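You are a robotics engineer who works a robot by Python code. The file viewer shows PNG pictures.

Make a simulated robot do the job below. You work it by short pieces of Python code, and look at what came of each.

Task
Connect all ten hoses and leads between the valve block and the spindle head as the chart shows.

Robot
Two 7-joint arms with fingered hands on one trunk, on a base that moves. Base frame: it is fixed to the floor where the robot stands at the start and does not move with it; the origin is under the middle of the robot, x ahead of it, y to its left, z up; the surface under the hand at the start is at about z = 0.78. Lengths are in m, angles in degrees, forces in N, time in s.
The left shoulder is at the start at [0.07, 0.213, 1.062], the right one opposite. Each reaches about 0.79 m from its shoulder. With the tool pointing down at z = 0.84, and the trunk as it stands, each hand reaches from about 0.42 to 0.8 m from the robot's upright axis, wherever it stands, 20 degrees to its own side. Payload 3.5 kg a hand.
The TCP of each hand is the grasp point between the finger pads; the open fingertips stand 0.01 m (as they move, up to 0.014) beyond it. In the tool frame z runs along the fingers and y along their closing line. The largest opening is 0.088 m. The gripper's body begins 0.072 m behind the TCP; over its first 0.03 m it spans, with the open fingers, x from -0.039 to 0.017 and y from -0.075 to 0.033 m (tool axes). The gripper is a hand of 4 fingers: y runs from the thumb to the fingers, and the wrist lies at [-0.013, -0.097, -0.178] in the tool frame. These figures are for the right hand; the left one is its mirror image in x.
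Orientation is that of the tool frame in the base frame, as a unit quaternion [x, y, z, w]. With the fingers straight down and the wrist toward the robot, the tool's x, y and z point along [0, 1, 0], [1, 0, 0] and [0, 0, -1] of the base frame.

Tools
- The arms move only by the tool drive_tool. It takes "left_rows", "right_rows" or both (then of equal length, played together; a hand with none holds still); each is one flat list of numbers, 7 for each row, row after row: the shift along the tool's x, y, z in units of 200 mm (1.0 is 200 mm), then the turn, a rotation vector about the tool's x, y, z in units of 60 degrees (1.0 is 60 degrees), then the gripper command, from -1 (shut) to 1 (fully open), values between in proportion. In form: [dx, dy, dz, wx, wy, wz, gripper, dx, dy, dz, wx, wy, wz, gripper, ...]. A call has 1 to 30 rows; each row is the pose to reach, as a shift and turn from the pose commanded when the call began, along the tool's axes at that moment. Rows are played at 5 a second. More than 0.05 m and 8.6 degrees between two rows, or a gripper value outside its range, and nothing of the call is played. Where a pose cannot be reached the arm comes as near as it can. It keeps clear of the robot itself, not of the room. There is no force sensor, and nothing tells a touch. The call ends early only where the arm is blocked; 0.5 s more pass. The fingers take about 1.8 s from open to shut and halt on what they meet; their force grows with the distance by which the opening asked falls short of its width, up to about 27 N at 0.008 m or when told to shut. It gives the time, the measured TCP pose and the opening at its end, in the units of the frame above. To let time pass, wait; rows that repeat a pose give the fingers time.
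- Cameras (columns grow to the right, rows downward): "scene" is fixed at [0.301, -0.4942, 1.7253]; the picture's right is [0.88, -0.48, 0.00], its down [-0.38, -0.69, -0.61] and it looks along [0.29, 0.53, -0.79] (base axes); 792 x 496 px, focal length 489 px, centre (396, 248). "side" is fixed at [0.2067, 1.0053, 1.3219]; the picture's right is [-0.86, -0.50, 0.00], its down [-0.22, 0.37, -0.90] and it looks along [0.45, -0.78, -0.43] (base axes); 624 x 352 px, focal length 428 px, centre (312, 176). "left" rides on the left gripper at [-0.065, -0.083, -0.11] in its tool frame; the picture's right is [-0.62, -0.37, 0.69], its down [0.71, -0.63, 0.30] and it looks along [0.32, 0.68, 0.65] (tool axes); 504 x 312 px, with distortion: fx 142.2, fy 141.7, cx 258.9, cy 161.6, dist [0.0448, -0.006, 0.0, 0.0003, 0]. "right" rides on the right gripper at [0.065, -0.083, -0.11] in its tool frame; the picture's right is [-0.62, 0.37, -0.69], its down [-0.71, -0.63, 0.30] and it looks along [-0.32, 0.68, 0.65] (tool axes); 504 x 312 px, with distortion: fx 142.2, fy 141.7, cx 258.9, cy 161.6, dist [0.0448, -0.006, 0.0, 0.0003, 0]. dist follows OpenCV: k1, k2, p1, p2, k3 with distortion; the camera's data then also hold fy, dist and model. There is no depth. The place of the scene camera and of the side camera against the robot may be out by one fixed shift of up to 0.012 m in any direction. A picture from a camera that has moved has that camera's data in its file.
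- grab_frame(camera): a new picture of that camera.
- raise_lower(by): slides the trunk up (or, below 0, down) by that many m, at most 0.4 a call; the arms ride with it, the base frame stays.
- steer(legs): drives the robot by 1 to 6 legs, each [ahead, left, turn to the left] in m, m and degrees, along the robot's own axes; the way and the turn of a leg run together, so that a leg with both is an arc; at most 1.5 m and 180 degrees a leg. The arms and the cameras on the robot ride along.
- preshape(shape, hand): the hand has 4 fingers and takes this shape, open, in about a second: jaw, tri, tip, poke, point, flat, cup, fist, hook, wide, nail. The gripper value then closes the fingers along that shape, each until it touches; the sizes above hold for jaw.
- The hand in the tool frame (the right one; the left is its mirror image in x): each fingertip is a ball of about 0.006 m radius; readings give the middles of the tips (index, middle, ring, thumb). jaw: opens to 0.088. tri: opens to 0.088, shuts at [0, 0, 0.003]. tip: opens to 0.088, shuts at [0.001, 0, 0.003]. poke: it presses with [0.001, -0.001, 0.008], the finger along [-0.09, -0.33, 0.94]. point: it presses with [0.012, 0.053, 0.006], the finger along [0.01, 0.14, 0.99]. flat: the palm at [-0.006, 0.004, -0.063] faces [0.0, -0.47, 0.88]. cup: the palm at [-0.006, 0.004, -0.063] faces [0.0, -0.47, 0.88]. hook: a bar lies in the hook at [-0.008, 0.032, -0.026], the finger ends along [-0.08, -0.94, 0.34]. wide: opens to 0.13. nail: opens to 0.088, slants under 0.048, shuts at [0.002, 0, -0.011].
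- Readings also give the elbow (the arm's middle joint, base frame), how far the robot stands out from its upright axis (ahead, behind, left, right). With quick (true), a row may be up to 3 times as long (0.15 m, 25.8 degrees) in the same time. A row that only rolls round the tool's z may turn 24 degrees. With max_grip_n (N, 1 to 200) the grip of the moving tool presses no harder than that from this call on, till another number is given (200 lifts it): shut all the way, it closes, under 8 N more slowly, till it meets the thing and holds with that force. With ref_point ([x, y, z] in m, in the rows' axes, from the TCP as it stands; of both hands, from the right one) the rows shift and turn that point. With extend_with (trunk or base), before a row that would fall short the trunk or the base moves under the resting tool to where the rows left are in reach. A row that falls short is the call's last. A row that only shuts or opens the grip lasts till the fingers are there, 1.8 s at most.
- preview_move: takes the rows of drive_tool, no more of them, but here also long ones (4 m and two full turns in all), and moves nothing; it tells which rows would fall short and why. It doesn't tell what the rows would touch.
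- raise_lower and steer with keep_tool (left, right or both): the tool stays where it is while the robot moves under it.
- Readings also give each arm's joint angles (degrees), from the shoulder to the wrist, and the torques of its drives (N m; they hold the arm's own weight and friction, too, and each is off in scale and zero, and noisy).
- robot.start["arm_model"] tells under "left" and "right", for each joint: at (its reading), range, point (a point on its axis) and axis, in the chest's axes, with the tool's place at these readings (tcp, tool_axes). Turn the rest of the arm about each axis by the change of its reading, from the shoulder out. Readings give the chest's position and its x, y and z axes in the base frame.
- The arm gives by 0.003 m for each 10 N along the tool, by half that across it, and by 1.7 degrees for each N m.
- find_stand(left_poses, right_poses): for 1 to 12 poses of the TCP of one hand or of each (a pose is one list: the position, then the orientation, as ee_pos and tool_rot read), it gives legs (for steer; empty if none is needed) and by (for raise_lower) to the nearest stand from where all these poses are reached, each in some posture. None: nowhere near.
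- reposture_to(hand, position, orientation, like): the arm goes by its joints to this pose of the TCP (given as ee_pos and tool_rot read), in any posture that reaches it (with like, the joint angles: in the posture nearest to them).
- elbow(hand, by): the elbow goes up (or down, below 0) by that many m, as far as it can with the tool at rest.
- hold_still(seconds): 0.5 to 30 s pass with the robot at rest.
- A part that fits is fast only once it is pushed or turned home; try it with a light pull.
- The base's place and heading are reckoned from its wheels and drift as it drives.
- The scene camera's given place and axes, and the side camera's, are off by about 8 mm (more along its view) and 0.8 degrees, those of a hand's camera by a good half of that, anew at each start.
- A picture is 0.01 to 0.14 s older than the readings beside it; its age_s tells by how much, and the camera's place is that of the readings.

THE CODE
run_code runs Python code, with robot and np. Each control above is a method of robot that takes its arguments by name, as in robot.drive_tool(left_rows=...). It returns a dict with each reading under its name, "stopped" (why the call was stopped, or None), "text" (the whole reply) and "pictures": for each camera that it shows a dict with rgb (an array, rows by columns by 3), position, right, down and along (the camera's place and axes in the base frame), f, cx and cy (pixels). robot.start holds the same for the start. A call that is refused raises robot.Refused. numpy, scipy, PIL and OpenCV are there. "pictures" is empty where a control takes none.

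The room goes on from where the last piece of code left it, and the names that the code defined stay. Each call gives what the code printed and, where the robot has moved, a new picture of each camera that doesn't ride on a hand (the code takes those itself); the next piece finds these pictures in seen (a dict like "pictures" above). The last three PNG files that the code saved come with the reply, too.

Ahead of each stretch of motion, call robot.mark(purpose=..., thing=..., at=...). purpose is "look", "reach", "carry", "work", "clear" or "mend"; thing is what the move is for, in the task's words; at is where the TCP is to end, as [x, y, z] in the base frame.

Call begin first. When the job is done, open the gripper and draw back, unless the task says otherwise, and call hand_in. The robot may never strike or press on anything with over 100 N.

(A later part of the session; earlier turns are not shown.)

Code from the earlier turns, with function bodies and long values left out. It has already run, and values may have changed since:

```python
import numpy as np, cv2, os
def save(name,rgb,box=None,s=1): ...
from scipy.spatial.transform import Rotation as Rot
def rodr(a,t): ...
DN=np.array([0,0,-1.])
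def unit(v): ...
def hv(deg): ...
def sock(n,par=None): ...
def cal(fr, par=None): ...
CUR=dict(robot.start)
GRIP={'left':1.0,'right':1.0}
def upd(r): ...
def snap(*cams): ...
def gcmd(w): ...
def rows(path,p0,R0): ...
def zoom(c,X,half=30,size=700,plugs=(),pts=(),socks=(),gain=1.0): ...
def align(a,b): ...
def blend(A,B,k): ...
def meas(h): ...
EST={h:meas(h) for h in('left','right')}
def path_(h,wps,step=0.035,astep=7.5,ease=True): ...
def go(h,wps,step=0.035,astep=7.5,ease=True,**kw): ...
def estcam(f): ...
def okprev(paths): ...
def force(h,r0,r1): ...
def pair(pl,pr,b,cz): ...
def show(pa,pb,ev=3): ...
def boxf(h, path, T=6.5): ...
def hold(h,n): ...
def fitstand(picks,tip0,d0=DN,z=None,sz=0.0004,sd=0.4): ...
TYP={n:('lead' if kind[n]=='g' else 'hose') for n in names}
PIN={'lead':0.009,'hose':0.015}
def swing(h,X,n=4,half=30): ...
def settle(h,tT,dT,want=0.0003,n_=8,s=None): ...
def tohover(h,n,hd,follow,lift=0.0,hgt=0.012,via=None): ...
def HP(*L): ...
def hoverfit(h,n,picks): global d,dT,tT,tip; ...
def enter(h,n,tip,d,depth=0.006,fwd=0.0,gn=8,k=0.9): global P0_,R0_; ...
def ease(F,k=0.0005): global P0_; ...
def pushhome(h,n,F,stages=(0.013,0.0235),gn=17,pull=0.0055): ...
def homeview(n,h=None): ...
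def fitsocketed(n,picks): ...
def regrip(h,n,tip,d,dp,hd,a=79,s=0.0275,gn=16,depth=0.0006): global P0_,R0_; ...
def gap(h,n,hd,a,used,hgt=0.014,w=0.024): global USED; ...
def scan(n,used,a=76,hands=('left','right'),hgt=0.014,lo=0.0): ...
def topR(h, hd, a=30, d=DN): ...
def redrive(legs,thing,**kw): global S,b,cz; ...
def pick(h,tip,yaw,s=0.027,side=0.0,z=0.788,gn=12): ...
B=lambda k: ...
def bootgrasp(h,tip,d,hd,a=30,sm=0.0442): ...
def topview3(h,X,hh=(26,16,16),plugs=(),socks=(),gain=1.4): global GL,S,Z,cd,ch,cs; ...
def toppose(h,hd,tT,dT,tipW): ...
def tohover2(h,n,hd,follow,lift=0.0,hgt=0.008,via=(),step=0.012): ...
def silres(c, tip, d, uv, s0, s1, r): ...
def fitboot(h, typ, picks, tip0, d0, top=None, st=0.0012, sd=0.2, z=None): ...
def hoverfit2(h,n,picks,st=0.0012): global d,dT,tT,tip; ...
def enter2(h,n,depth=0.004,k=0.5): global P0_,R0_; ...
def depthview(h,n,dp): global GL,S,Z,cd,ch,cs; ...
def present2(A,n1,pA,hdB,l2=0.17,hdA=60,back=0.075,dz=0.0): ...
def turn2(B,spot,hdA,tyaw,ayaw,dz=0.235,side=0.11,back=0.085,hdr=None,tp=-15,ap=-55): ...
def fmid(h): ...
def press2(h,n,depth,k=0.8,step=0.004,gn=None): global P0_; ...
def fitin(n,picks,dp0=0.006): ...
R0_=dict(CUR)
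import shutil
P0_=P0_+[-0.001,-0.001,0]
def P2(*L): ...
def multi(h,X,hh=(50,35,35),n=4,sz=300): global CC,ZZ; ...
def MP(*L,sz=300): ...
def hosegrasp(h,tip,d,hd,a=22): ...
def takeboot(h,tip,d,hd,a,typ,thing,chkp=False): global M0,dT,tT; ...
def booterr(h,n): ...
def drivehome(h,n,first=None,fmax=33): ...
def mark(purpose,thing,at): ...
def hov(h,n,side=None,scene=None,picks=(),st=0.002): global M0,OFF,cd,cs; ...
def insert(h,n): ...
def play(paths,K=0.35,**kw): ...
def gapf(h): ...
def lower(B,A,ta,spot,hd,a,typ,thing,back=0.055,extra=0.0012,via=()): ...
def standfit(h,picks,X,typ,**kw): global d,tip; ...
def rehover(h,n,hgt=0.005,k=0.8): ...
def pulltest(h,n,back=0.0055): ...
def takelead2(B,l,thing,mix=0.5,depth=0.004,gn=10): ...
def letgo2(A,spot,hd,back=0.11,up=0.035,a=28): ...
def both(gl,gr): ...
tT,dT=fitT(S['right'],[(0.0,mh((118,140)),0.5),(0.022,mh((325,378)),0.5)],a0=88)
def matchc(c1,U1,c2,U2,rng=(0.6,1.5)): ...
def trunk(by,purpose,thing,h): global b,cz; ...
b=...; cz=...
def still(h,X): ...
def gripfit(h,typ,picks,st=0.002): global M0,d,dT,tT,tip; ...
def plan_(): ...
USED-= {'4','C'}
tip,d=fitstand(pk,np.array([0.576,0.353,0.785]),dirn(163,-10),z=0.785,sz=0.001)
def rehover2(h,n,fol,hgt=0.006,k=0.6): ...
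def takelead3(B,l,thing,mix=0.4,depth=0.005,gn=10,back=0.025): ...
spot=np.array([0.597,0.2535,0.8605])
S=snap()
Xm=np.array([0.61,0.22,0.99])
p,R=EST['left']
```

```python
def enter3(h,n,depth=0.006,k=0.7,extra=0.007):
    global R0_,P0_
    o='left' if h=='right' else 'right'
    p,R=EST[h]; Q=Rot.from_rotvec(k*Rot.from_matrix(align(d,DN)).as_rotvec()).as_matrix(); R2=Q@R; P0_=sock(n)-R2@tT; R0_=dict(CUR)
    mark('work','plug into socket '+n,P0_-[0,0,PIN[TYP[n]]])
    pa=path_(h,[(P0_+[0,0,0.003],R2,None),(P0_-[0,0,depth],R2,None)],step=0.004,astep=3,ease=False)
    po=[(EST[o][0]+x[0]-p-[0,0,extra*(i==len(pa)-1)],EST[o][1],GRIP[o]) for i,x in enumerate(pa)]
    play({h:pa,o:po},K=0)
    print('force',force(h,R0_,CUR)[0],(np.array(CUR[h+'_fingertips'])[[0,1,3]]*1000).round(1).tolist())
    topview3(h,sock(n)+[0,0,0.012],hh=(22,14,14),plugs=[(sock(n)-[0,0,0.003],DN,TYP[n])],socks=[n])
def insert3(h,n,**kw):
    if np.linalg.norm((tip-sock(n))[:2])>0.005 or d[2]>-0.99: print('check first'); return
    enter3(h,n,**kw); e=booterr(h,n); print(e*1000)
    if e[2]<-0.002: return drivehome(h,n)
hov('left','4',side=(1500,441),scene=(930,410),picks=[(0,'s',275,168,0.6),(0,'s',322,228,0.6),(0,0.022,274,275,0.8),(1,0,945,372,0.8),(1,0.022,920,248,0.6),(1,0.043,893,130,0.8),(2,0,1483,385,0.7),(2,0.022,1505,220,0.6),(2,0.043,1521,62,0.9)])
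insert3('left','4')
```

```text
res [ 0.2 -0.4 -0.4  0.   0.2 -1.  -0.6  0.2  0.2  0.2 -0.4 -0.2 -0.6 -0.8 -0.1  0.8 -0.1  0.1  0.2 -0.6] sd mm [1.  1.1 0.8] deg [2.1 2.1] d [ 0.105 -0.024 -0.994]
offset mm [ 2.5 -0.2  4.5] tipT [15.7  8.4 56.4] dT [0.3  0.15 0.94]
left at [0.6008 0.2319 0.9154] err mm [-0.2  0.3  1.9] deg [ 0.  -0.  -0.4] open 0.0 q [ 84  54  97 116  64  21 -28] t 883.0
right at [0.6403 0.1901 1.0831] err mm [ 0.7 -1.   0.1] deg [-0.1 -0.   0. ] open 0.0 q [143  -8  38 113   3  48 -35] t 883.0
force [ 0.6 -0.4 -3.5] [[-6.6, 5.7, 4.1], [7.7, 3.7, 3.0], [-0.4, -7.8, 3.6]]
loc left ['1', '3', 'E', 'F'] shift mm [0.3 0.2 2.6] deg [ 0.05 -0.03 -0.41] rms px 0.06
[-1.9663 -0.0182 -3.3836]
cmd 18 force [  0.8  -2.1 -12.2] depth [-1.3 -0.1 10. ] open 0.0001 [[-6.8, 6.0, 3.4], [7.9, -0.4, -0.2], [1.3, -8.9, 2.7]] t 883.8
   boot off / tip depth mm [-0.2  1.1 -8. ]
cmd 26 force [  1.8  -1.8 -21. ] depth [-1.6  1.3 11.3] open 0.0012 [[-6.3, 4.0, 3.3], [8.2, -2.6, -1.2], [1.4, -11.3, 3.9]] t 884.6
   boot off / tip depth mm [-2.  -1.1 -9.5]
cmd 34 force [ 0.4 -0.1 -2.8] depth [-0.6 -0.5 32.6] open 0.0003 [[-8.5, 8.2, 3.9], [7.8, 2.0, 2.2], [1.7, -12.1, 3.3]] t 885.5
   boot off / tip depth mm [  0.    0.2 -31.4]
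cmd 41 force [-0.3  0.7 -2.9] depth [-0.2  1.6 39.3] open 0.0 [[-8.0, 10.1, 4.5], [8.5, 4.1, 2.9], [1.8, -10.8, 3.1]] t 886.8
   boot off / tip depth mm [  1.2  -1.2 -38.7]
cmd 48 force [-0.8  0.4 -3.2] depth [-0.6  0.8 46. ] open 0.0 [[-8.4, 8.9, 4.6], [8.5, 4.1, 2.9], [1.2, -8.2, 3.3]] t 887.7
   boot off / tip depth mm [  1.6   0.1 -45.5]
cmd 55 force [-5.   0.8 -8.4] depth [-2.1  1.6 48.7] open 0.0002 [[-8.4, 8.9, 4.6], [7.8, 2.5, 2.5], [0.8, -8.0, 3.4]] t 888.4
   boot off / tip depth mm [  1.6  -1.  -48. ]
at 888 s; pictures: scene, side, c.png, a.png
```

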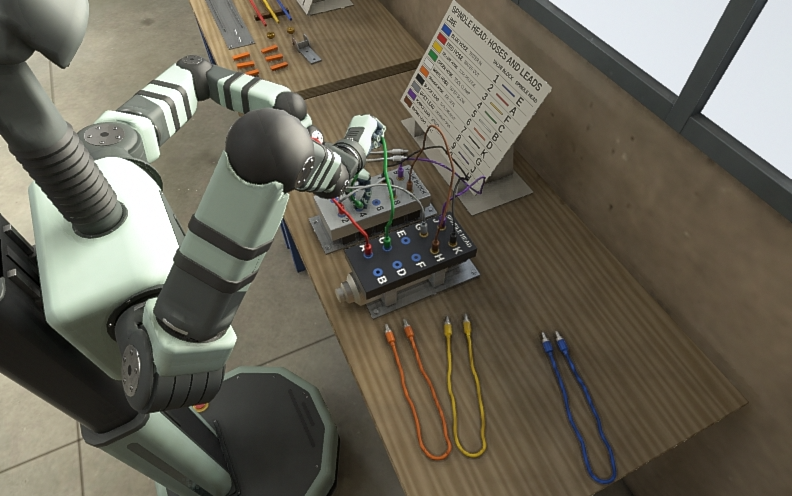

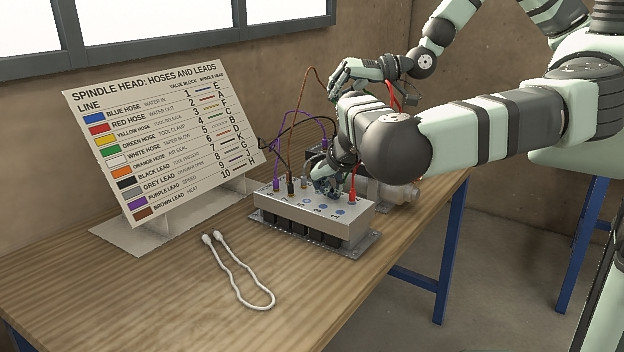

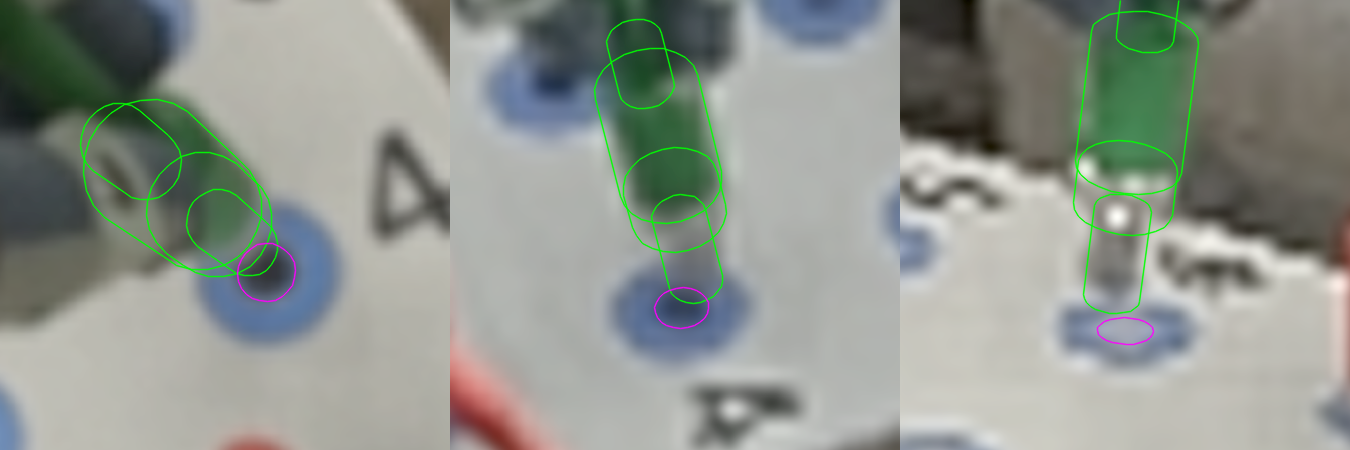

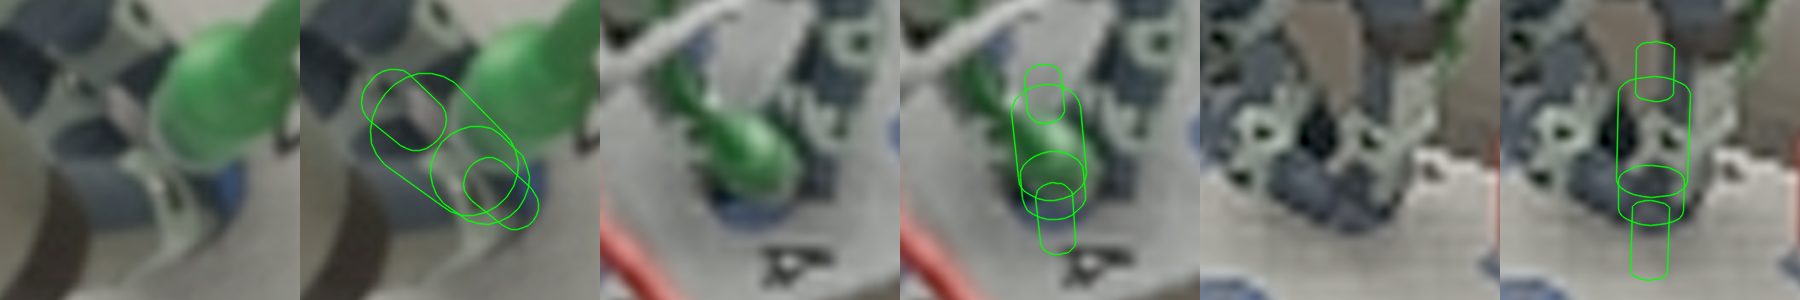

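```python
def drivehome(h,n,first=None,fmax=33):
    L=PIN[TYP[n]]; c=first or L+0.003; last=None
    for i in range(5):
        F,e=press2(h,n,c,step=0.005)
        if last is not None and e[2]<-L+0.0005 and last[1]-e[2]<0.0016 and last[0]-F[2]>4: print('bottomed'); break
        if e[2]<-L-0.004 and -F[2]>17: print('bottomed (fingers sliding)'); break
        if e[2]<-L-0.009: print('slipped?'); break
        if -F[2]>fmax or (i==0 and e[2]>-0.0095): print('stop'); break
        last=(F[2],e[2]); c+=0.008 if e[2]>-L+0.001 else 0.007
    depthview(h,n,L); return F,e
def insert3(h,n,**kw):
    if np.linalg.norm((tip-sock(n))[:2])>0.005 or d[2]>-0.99: print('check first'); return
    enter3(h,n,**kw); e=booterr(h,n); print(e*1000)
    if e[2]<-0.0048: return drivehome(h,n)
    print('not in')
pm,Rm=meas('left'); p,R=EST['left']; pw,Rw=bootgrasp('left',spot,DN,-88,22,0.0492); pw=pw-0.065*hv(-88)+[0,0,0.015]
pl=path_('left',[(pm+[0,0.008,0.006],R,None),(pm+[-0.002,0.04,0.025],None,None),(pw,Rw,gcmd(0.028))],step=0.014)
pr=hold('right',3)+boxf('right',path_('right',[(np.array([0.647,0.215,1.112]),None,None)],step=0.012,ease=False),4)
P={'left':pl,'right':pr}; show(pl,pr,3)
if okprev(P):
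    mark('mend','green hose plug for socket 4',pw); play(P); print(gapf('right')); Xh=np.array([0.597,0.25,0.90]); multi('left',Xh,hh=(45,25,25))
```

```text
0 [0.603 0.234 0.869] [0.64  0.191 1.083] d 0.221 L m29 e0.000 R m31 e0.000 gap 0.058 cam/cam
3 [0.603 0.263 0.891] [0.64  0.193 1.085] d 0.209 L m29 e0.000 R m32 e0.000 gap 0.063 cam/cam
6 [0.599 0.296 0.913] [0.644 0.206 1.101] d 0.214 L m26 e0.000 R m32 e0.000 gap 0.076 cam/cam
9 [0.595 0.32  0.93 ] [0.647 0.215 1.112] d 0.216 L m24 e0.000 R m31 e0.000 gap 0.088 cam/cam
left at [0.5948 0.3196 0.9312] err mm [0.2 0.  1. ] deg [ 0.   0.1 -0.1] open 0.0259 q [ 84  75  95 120  49  15 -42] t 890.9
right at [0.6471 0.2147 1.1124] err mm [ 0.1 -0.3  0.4] deg [-0. -0.  0.] open 0.0 q [145  -9  42 108   8  42 -32] t 890.9
8.2
at 894 s; pictures: scene, side, a.png
```

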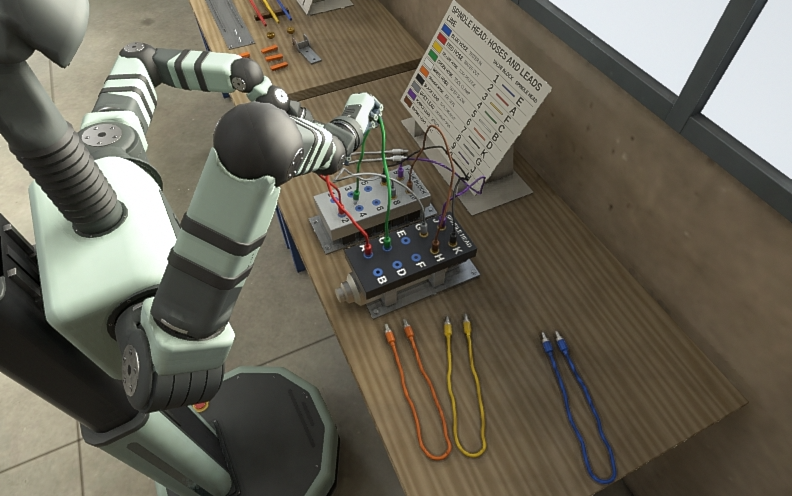

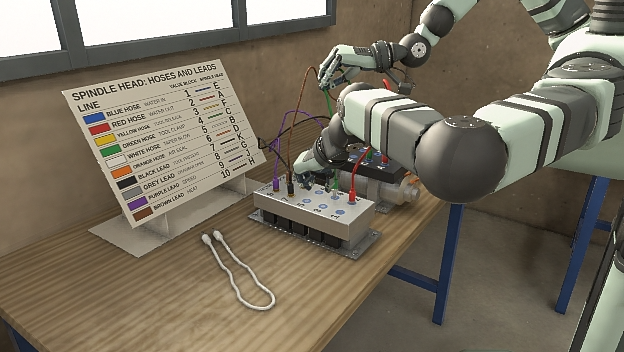

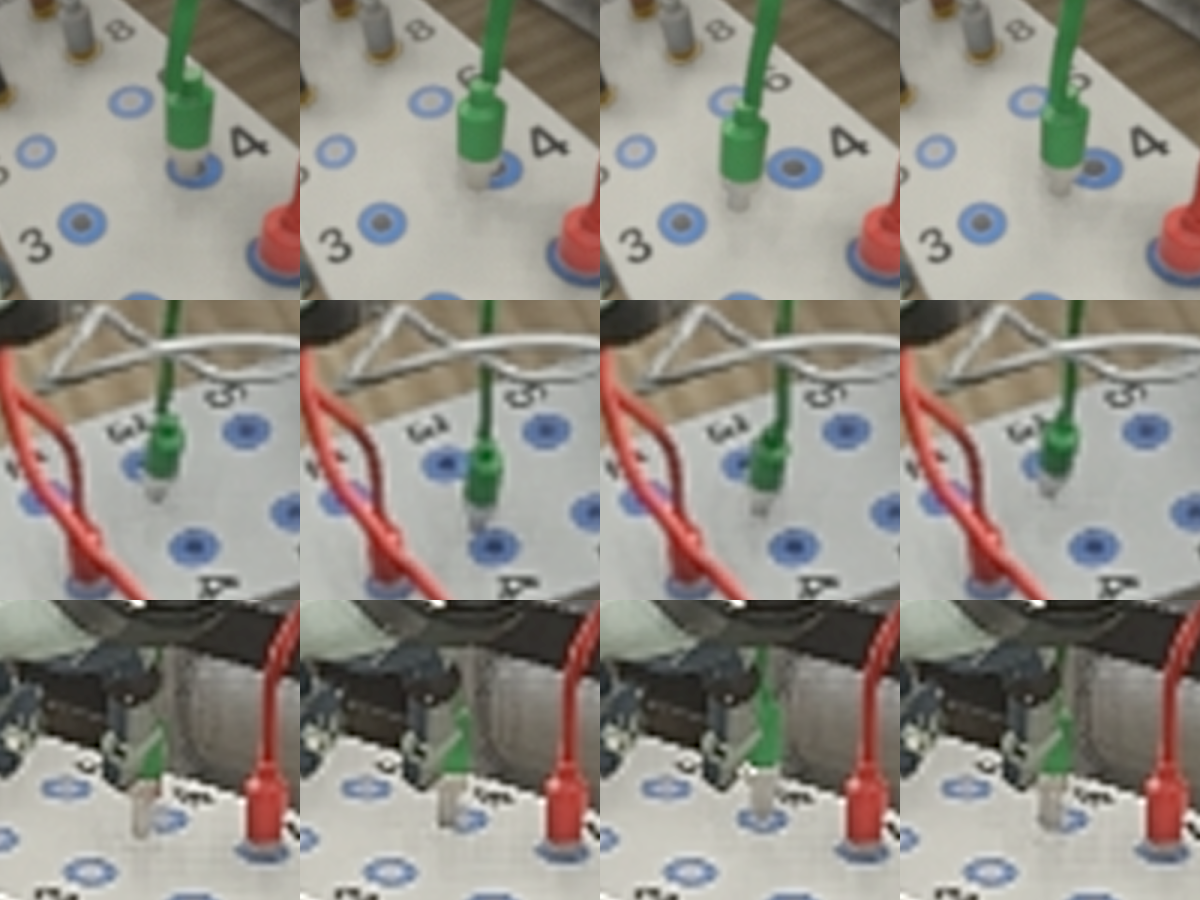

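```python
multi('left',Xh,hh=(45,25,25))
```

```text
at 894 s; pictures: a.png
```

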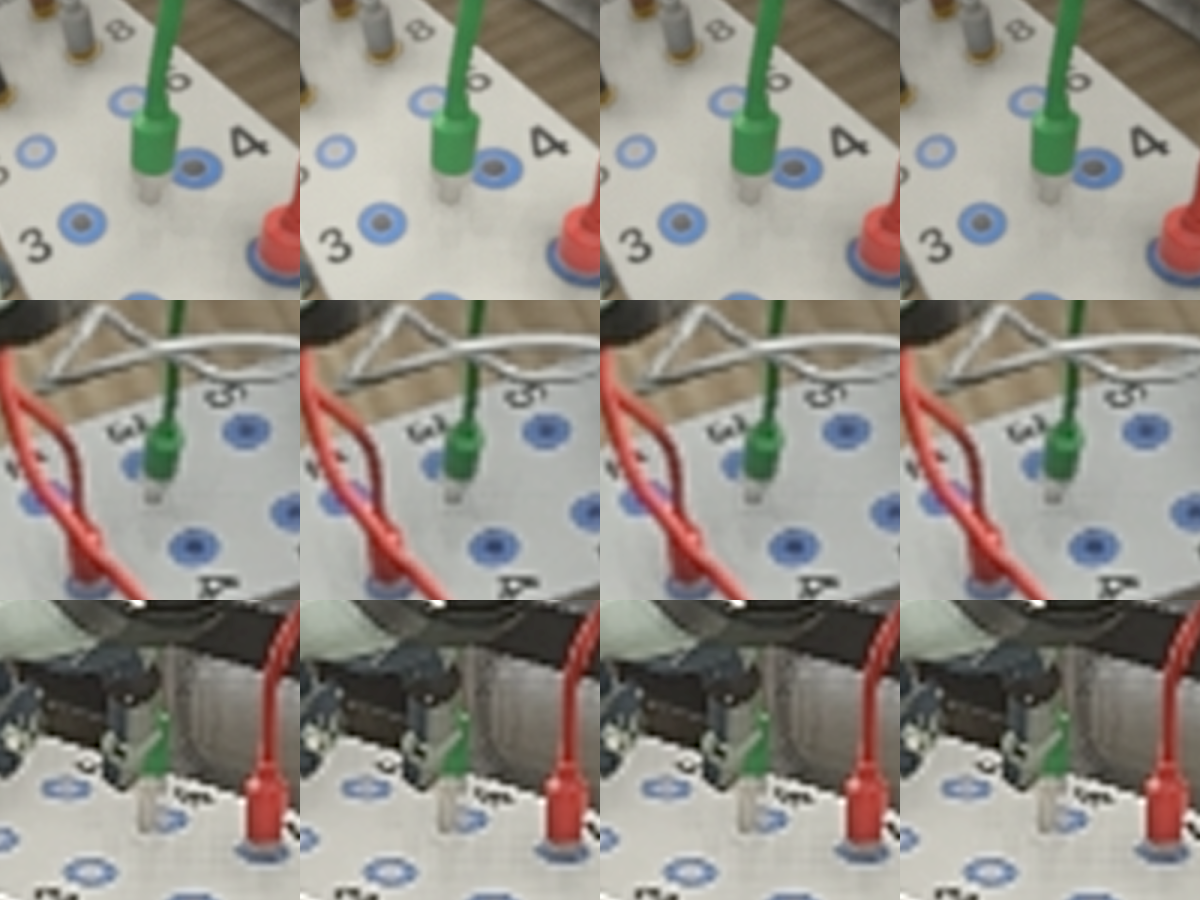

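```python
tip,d=fitstand(MP((0,0,150,197,0.7),(0,0.022,153,160,0.6),(0,0.043,157,122,0.6),(1,0,154,497,0.6),(1,0.043,165,434,0.6),(2,0,148,830,0.6),(2,0.022,152,773,0.6)),Xh-[0,0,0.03])
takeboot('left',tip,d,-88,22,'hose','green hose plug for socket 4',chkp=True); print(gapf('left'))
```

```text
res [ 0.  -0.1 -0.   0.   0.5 -0.1 -0.8 -0.2  1.  -1.2  0.4 -0.4 -0.2 -0.7 -0.1] sd mm [0.7 0.7 0.8] deg [1.6 1.2] tip [0.5968 0.2529 0.8685] d [-0.068  0.177 -0.982] lean 11
L m23 e0.000 R m31 e0.000 gap 0.025 cam/cam
left at [0.6002 0.2439 0.9221] err mm [-0.2 -0.4 -0.4] deg [ 0.  -0.  -0.2] open 0.0194 q [ 88  53  95 119  70  26 -24] t 896.5
left open 0.0035 tips [[-0.0068, 0.0072, 0.0028], [0.0, -0.008, 0.0025]] t 898.1
[[-0.0068, 0.0072, 0.0028], [0.007, 0.004, 0.0011], [0.0213, -0.0056, -0.0481], [0.0, -0.008, 0.0025]]
loc left ['3', '4', '6', 'E'] shift mm [-0.2 -0.3 -0.1] deg [ 0.03 -0.   -0.17] rms px 0.11
13.6
at 898 s; pictures: scene, side, a.png
```

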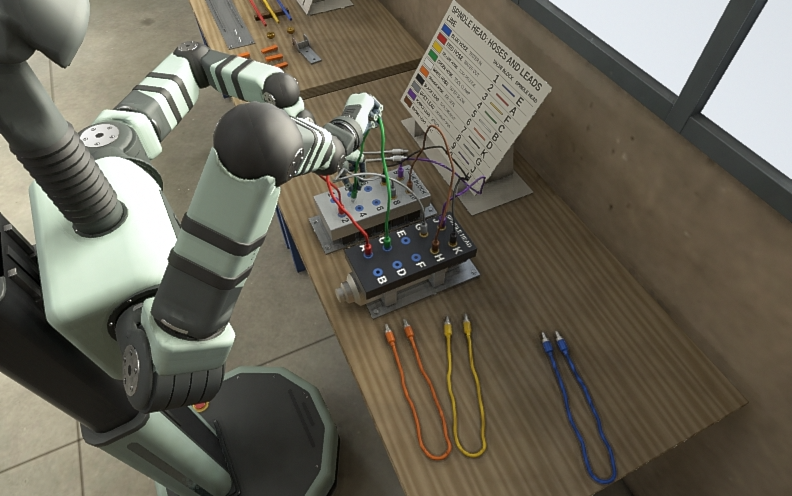

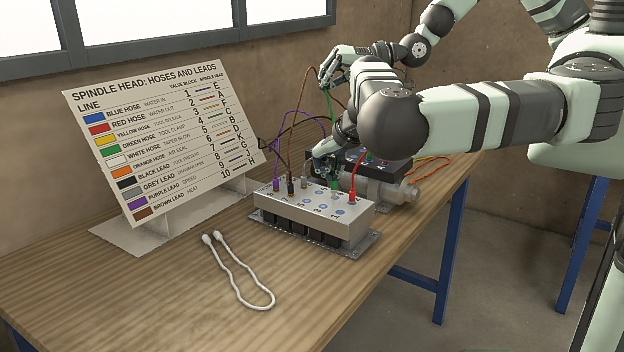

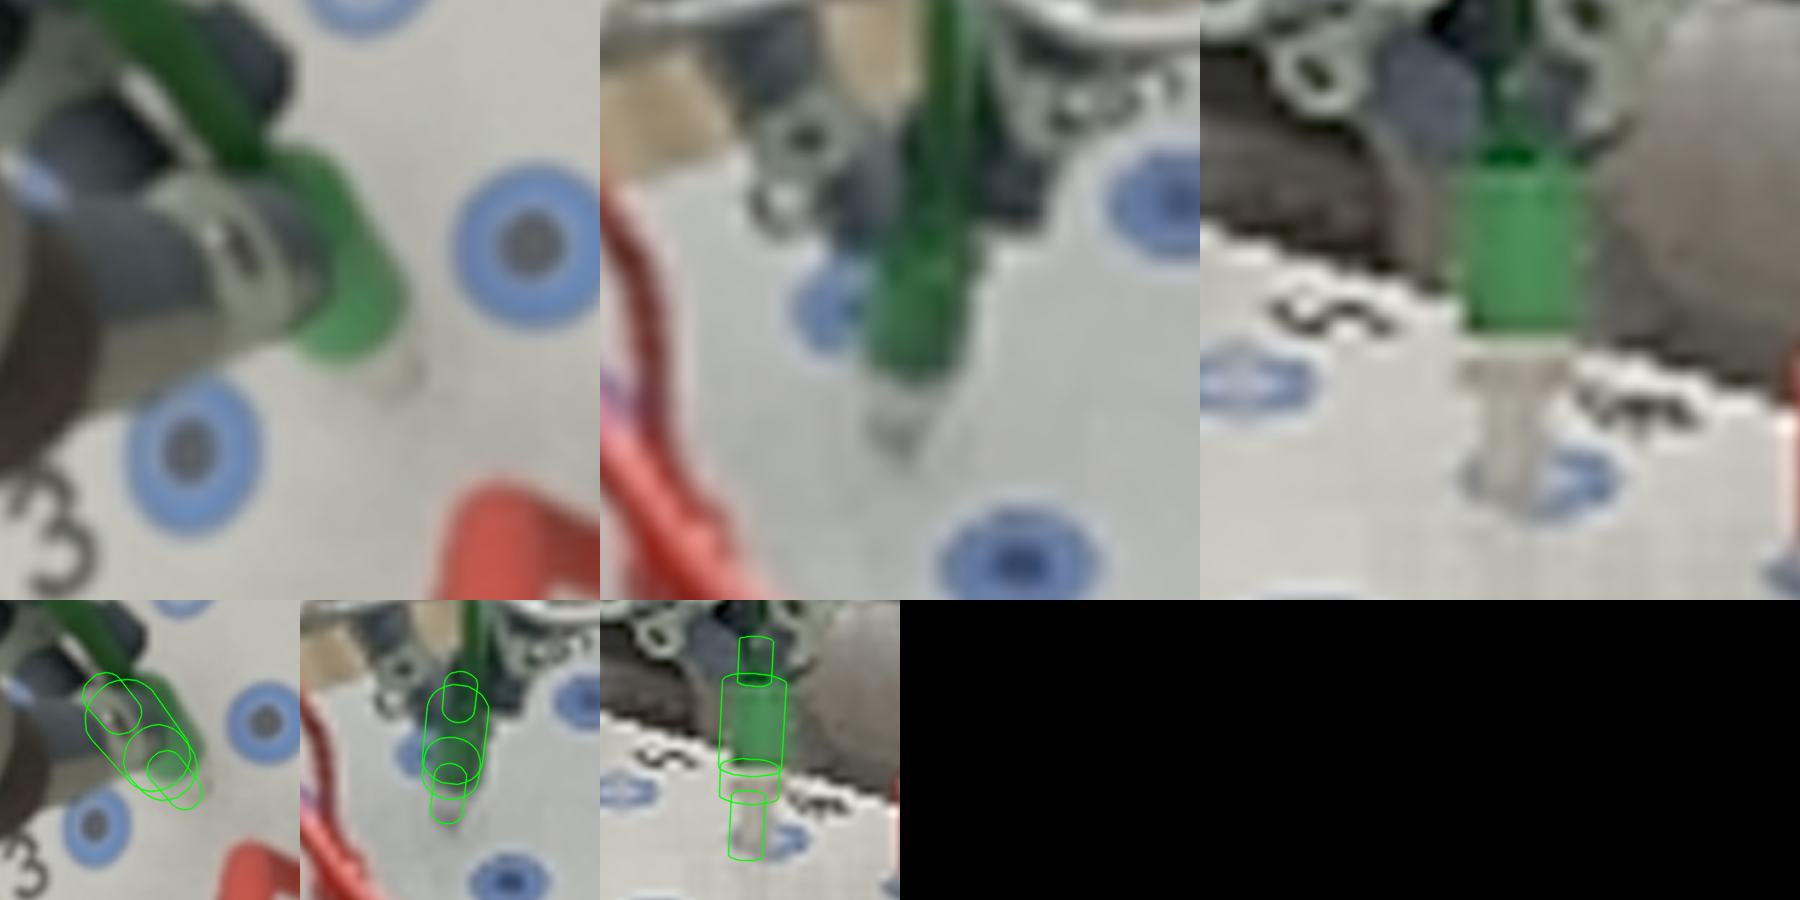

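```python
gripfit('left','hose',[(0,'s',348,195,0.5),(0,'s',388,262,0.5),(0,0.022,343,298,0.6),(1,0,897,442,0.7),(1,0.022,912,335,0.7),(2,0,1513,505,0.7),(2,0.022,1520,328,0.5),(2,0.043,1523,165,0.7)])
pH_,RH_=toppose('left',-90,tT,dT,sock('4')+[0,0,0.006]); dl=pH_-EST['left'][0]; fol=dl+[-0.003,0,-0.002]; pr=EST['right'][0]+fol
s_=pair((pH_,RH_),(pr,EST['right'][1]),b,cz)[0]; print(dl,s_)
if float(s_.split('gap ')[1].split()[0])>0.015: tohover2('left','4',-90,fol,hgt=0.006)
```

```text
res [ 0.2 -0.9 -0.4  0.   0.5 -1.1 -0.8  0.8  0.1  0.2 -0.3  0.2 -0.1 -0.1 -0.3  0.   0.  -0.5] sd mm [1.  1.  0.7] deg [2.1 1.9] d [-0.068  0.145 -0.987]
tipT [16.2 -0.9 52.2] [ 0.34 -0.    0.94]
[ 0.0029 -0.0119 -0.0013] L m22 e0.000 R m33 e0.000 gap 0.031 cam/cam
left at [0.6033 0.2321 0.9204] err mm [ 0.   0.  -0.7] deg [-0.2  0.1 -0. ] open 0.0017 q [ 81  59  98 121  56  27 -32] t 899.5
right at [0.6474 0.2026 1.1086] err mm [ 0.5 -0.4 -0.3] deg [-0. -0. -0.] open 0.0 q [145  -8  41 110   6  43 -33] t 899.5
loc left ['1', '3', '4'] shift mm [ 0.3 -0.3 -0.3] deg [-0.01 -0.   -0.01] rms px 0.03
[[-0.0078, 0.0068, 0.0044], [0.0066, 0.0051, 0.0029], [0.0213, -0.0056, -0.0481], [0.0, -0.008, 0.0025]]
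at 900 s; pictures: scene, side, a.png
```

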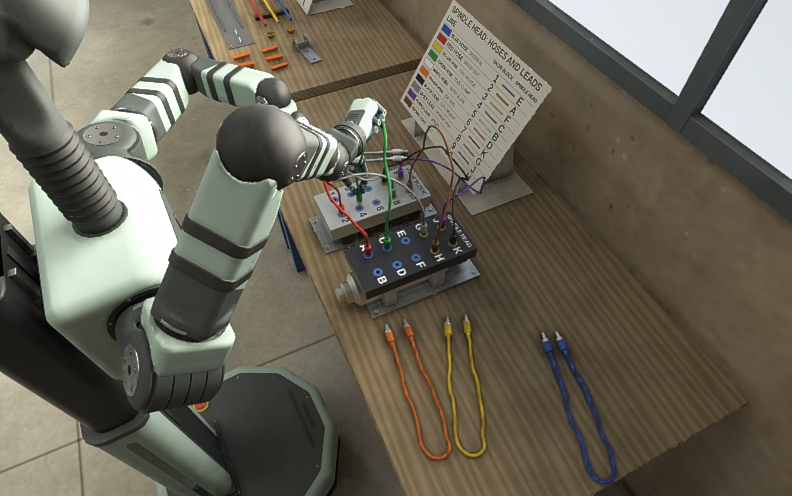

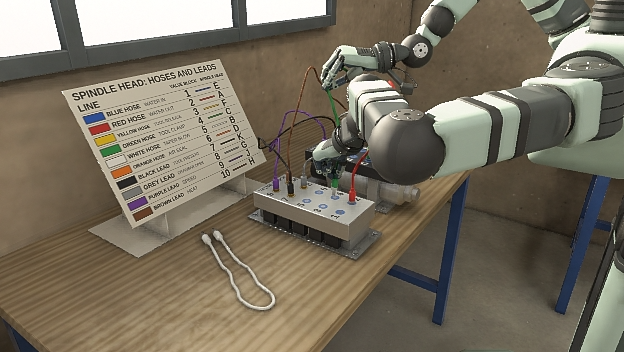

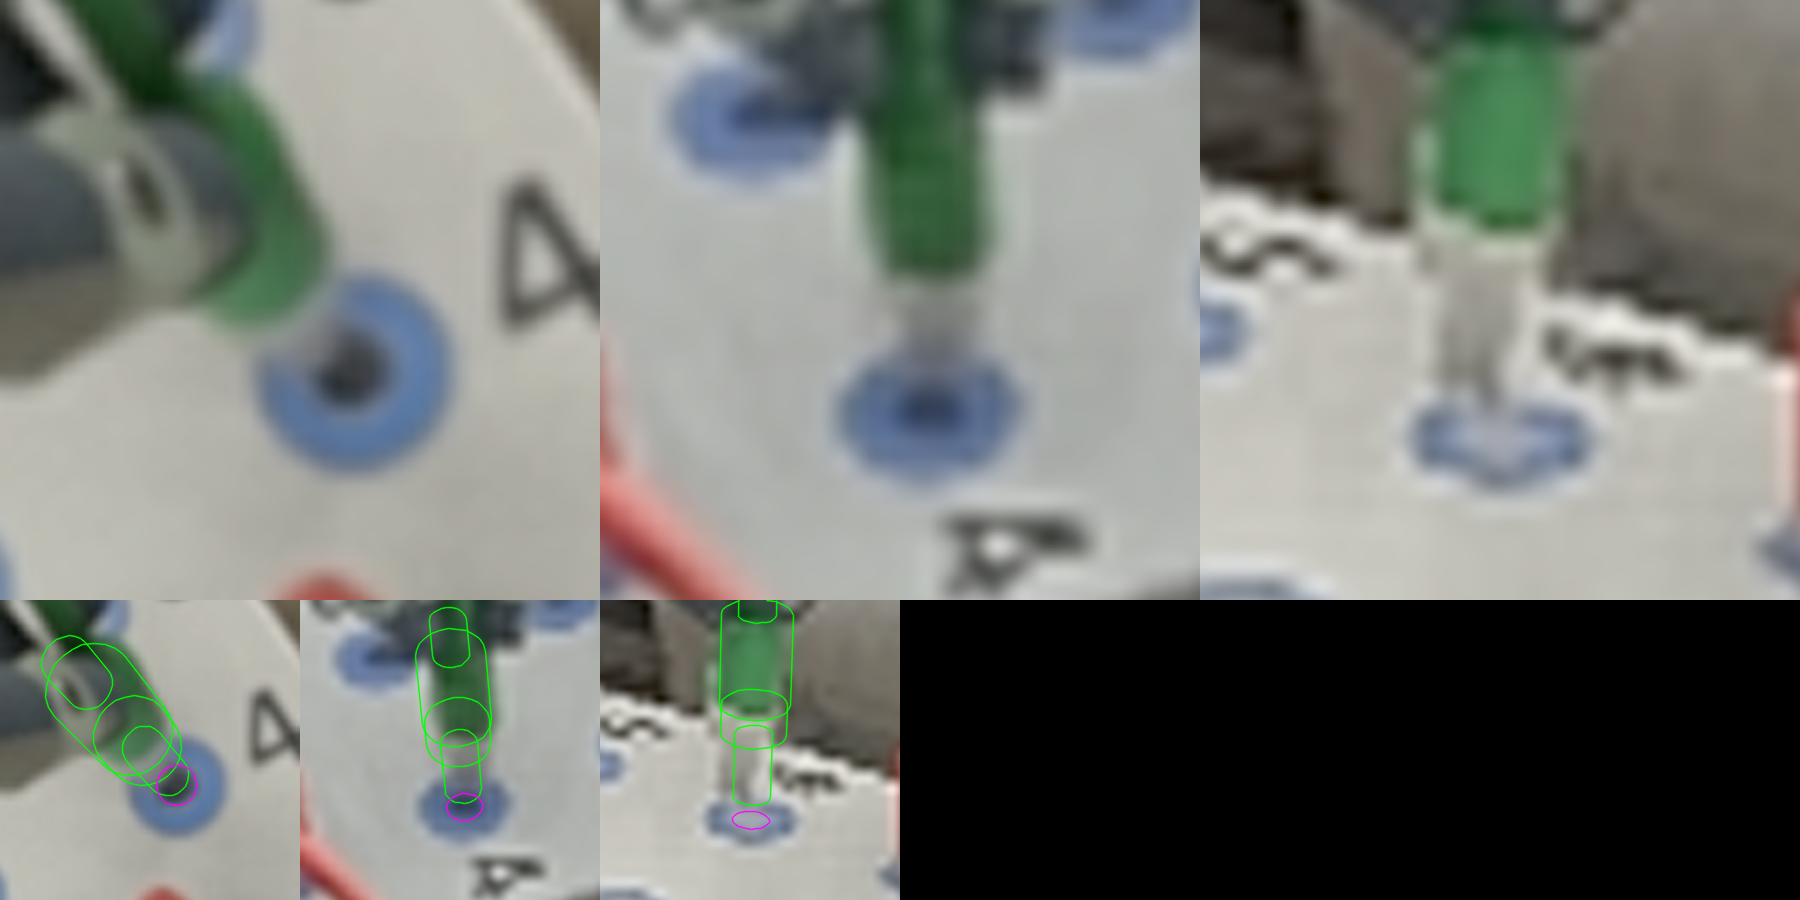

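```python
FOL=[0.0]
def press(h,depth,fwd=0.0,step=0.004,gn=None):
    o='left' if h=='right' else 'right'
    R=EST[h][1]; f=unit(R[:,2]*[1,1,0]); p=P0_-[0,0,depth]+fwd*f; pa=path_(h,[(p,R,None)],step=step,ease=False); kw={h+'_rows':rows(pa,*EST[h])}
    if FOL[0]:
        po=[(EST[o][0]-[0,0,FOL[0]*(i+1)/len(pa)],EST[o][1],GRIP[o]) for i in range(len(pa))]; kw[o+'_rows']=rows(po,*EST[o]); EST[o]=po[-1][:2]; FOL[0]=0.0
    r=upd(robot.drive_tool(**kw,**({'max_grip_n':gn} if gn else {}))); EST[h]=(p,R)
    F=force(h,R0_,CUR)[0]; dep=(P0_-meas(h)[0])*1000
    print('cmd %.0f'%(depth*1000),'force',F,'depth',dep.round(1),'open',CUR[h+'_opening'],(np.array(CUR[h+'_fingertips'])[[0,1,3]]*1000).round(1).tolist(),'t',CUR['time_s']); return F,dep
def insert3(h,n,k=0.2,fol=0.012):
    if np.linalg.norm((tip-sock(n))[:2])>0.005 or d[2]>-0.992: print('check first'); return
    enter3(h,n,k=k,extra=0); e=booterr(h,n); print(e*1000)
    if e[2]<-0.0048: FOL[0]=fol; return drivehome(h,n)
    print('not in')
hov('left','4',side=(1500,441),scene=(930,410),picks=[(0,'s',278,130,0.5),(0,'s',318,215,0.5),(0,0.022,255,260,0.6),(0,0,305,335,0.8),(1,0,936,358,0.7),(1,0.022,930,238,0.6),(1,0.043,925,120,0.8),(2,0,1474,392,0.7),(2,0.022,1490,215,0.6),(2,0.043,1505,55,0.9)])
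insert3('left','4')
```

```text
res [ 0.  -0.6 -0.5  0.   0.4 -0.7 -0.5 -0.2  0.2  0.5  0.4  0.2 -0.2 -0.1 -0.7 -0.3 -0.3  0.7 -0.   0.1  0.2 -1. ] sd mm [0.8 0.7 0.8] deg [1.7 1.4] d [ 0.047  0.065 -0.997]
offset mm [2.8 1.9 4.8] tipT [18.6  1.7 52.2] dT [0.41 0.05 0.91]
left at [0.6007 0.2324 0.911 ] err mm [-0.5  1.8  1.1] deg [ 0.2 -0.2 -0. ] open 0.0011 q [ 79  60  97 120  54  27 -34] t 900.6
right at [0.6437 0.2019 1.0987] err mm [-1.1  0.3  0.7] deg [ 0. -0. -0.] open 0.0 q [144  -8  40 111   6  45 -33] t 900.6
force [-0.2  0.7 -1.8] [[-7.8, 6.8, 4.4], [6.6, 5.1, 2.9], [0.0, -8.0, 2.5]]
loc left ['1', '3', 'E', 'F'] shift mm [-0.   0.8  0.8] deg [ 0.07 -0.01 -0.08] rms px 0.06
[-2.3532 -1.1711 -4.9005]
cmd 18 force [-0.3 -1.2 -7.2] depth [-0.7 -1.3 12.8] open 0.0007 [[-7.0, 7.1, 3.9], [7.5, 3.9, 1.7], [-0.5, -8.6, 2.5]] t 902.0
   boot off / tip depth mm [  0.3  -0.4 -12.3]
cmd 26 force [-1.6 -1.5 -9.6] depth [-0.8 -1.4 19.9] open 0.0009 [[-6.8, 5.8, 4.0], [6.9, 3.3, 1.2], [0.2, -9.8, 2.3]] t 902.7
   boot off / tip depth mm [ -0.9   0.3 -19.4]
cmd 33 force [  0.1  -3.9 -18.7] depth [-1.2 -2.6 20.9] open 0.0017 [[-6.8, 5.8, 4.0], [7.3, 1.9, -0.3], [-0.4, -10.5, 2.5]] t 903.3
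   boot off / tip depth mm [ -0.5   1.1 -20.1]
bottomed
at 903 s; pictures: scene, side, c.png, a.png
```

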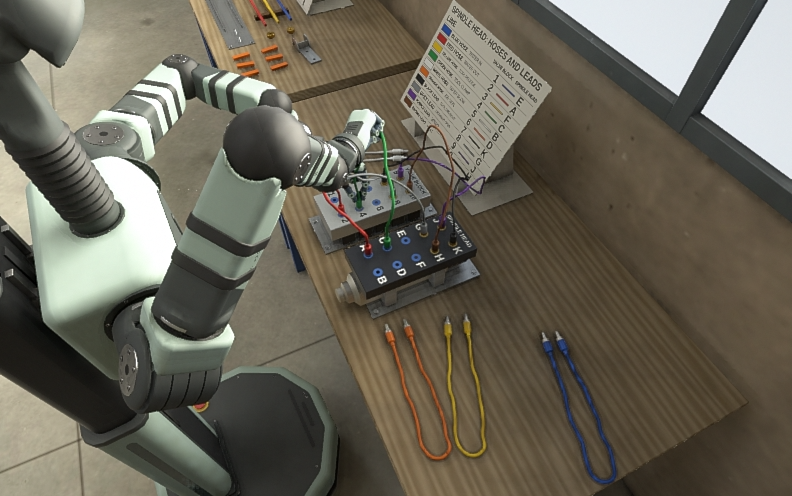

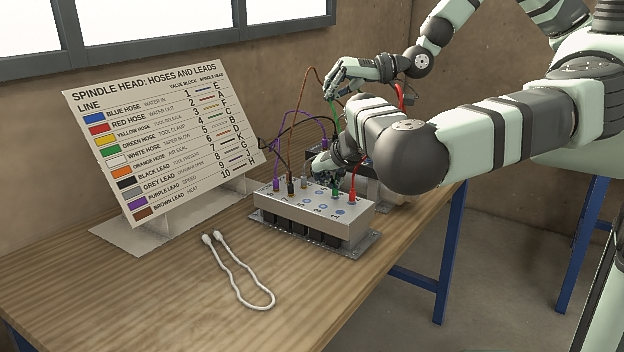

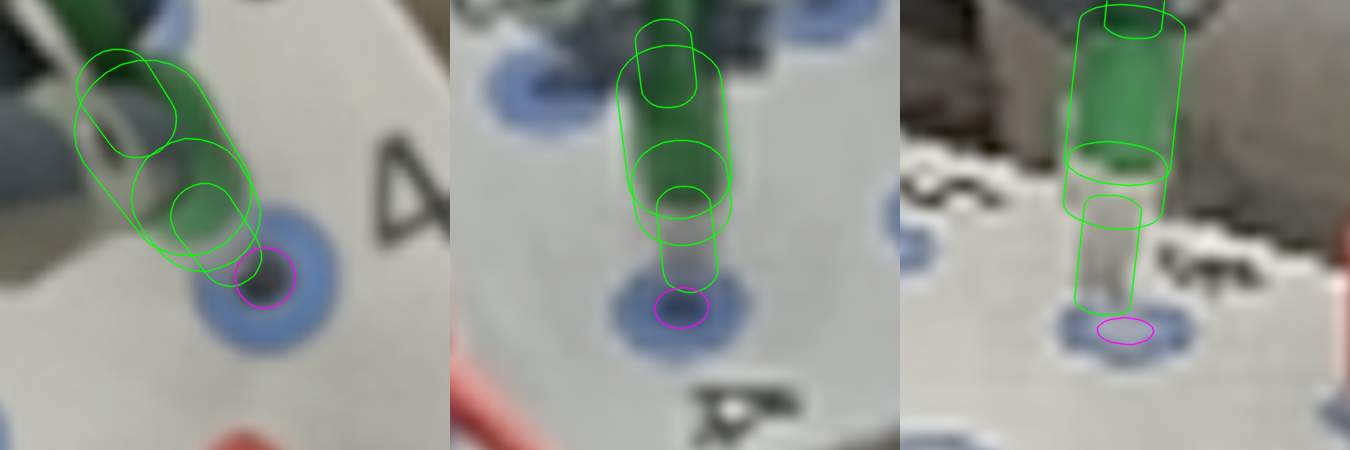

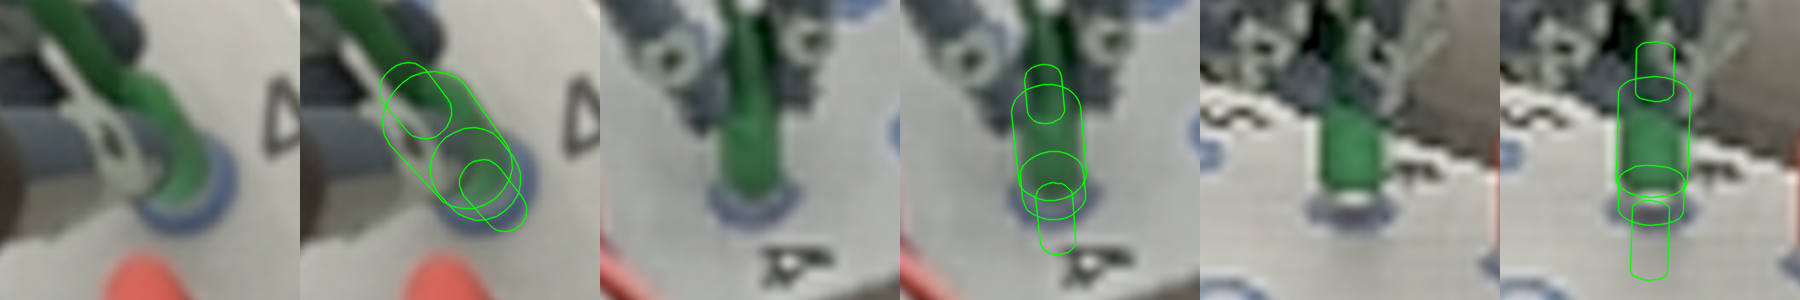

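```python
pulltest('left','4',back=0.007); shutil.copy('a.png','c.png')
def release2(H,I,hdI,thing,back=0.08,dp=20):
    # H holds the hose, I has just plugged; both open, H backs off along its fingers and tips down, I backs off along its heading
    gh,gi=gcmd(0.052),gcmd(0.024); g0=dict(GRIP); GRIP[H]=gh; GRIP[I]=gi
    p,R=EST[H]; ax=unit(np.cross(R[:,2],DN)); R2=rodr(ax,np.radians(dp))@R
    ph=path_(H,[(p-0.4*back*R[:,2],blend((p,R),(p,R2),0.5)[1],None),(p-back*R[:,2]+[0,0,0.015],R2,None)],step=0.018)
    p,R=EST[I]; pi_=path_(I,[(p-0.05*hv(hdI)+[0,0,0.02],R,None)],step=0.018)
    P={H:ph,I:pi_}; show(P['left'],P['right'],3); ok=okprev(P); GRIP.update(g0)
    if ok:
        mark('clear',thing,ph[-1][0]); both(*((gh,gi) if H=='left' else (gi,gh))); play(P)
        S=snap(); X=EST[H][0]-[0,0,0.03]; save('a.png',np.hstack([zoom(cal(S['side']),X,70,600,gain=1.3)[0],zoom(cal(S['scene']),X,70,600,gain=1.3)[0],zoom(estcam(S[H]),EST[H][0]+0.03*EST[H][1][:,2],120,600,gain=1.3)[0]])); print(CUR[H+'_fingertips'])
if booterr('left','4')[2]<-0.012:
    USED.add('4'); release2('right','left',-90,'green hose, plugged in C and 4')
```

```text
cmd 13 force [-0.9  0.9  3.5] depth [ 0.  -0.2 12.9] open 0.0006 [[-6.8, 5.8, 4.0], [6.8, 4.6, 2.6], [1.1, -9.9, 2.6]] t 905.0
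[ -0.7614  -0.8881 -12.9677]
0 [0.604 0.238 0.905] [0.64 0.2  1.09] d 0.192 L m23 e0.000 R m32 e0.000 gap 0.042 cam/cam
3 [0.604 0.276 0.921] [0.61  0.189 1.125] d 0.222 L m24 e0.000 R m33 e0.000 gap 0.102 cam/th1
6 [0.604 0.282 0.923] [0.59  0.182 1.156] d 0.254 L m24 e0.000 R m33 e0.000 gap 0.114 cam/th
0.0222 0.053
right at [0.5891 0.182  1.1559] err mm [-1.3 -0.5 -0.5] deg [-0.1  0.2  0.1] open 0.0529 q [158   1  49 111  15   9 -24] t 908.0
left at [0.6054 0.2821 0.9244] err mm [1.9 0.5 1.4] deg [ 0.3  0.  -0. ] open 0.0222 q [ 79  67 100 118  52  20 -41] t 908.0
[[0.0075, 0.0321, 0.0029], [-0.0079, 0.0317, 0.0025], [-0.021, -0.0057, -0.0473], [0.0005, -0.0326, 0.0031]]
at 908 s; pictures: scene, side, c.png, a.png
```

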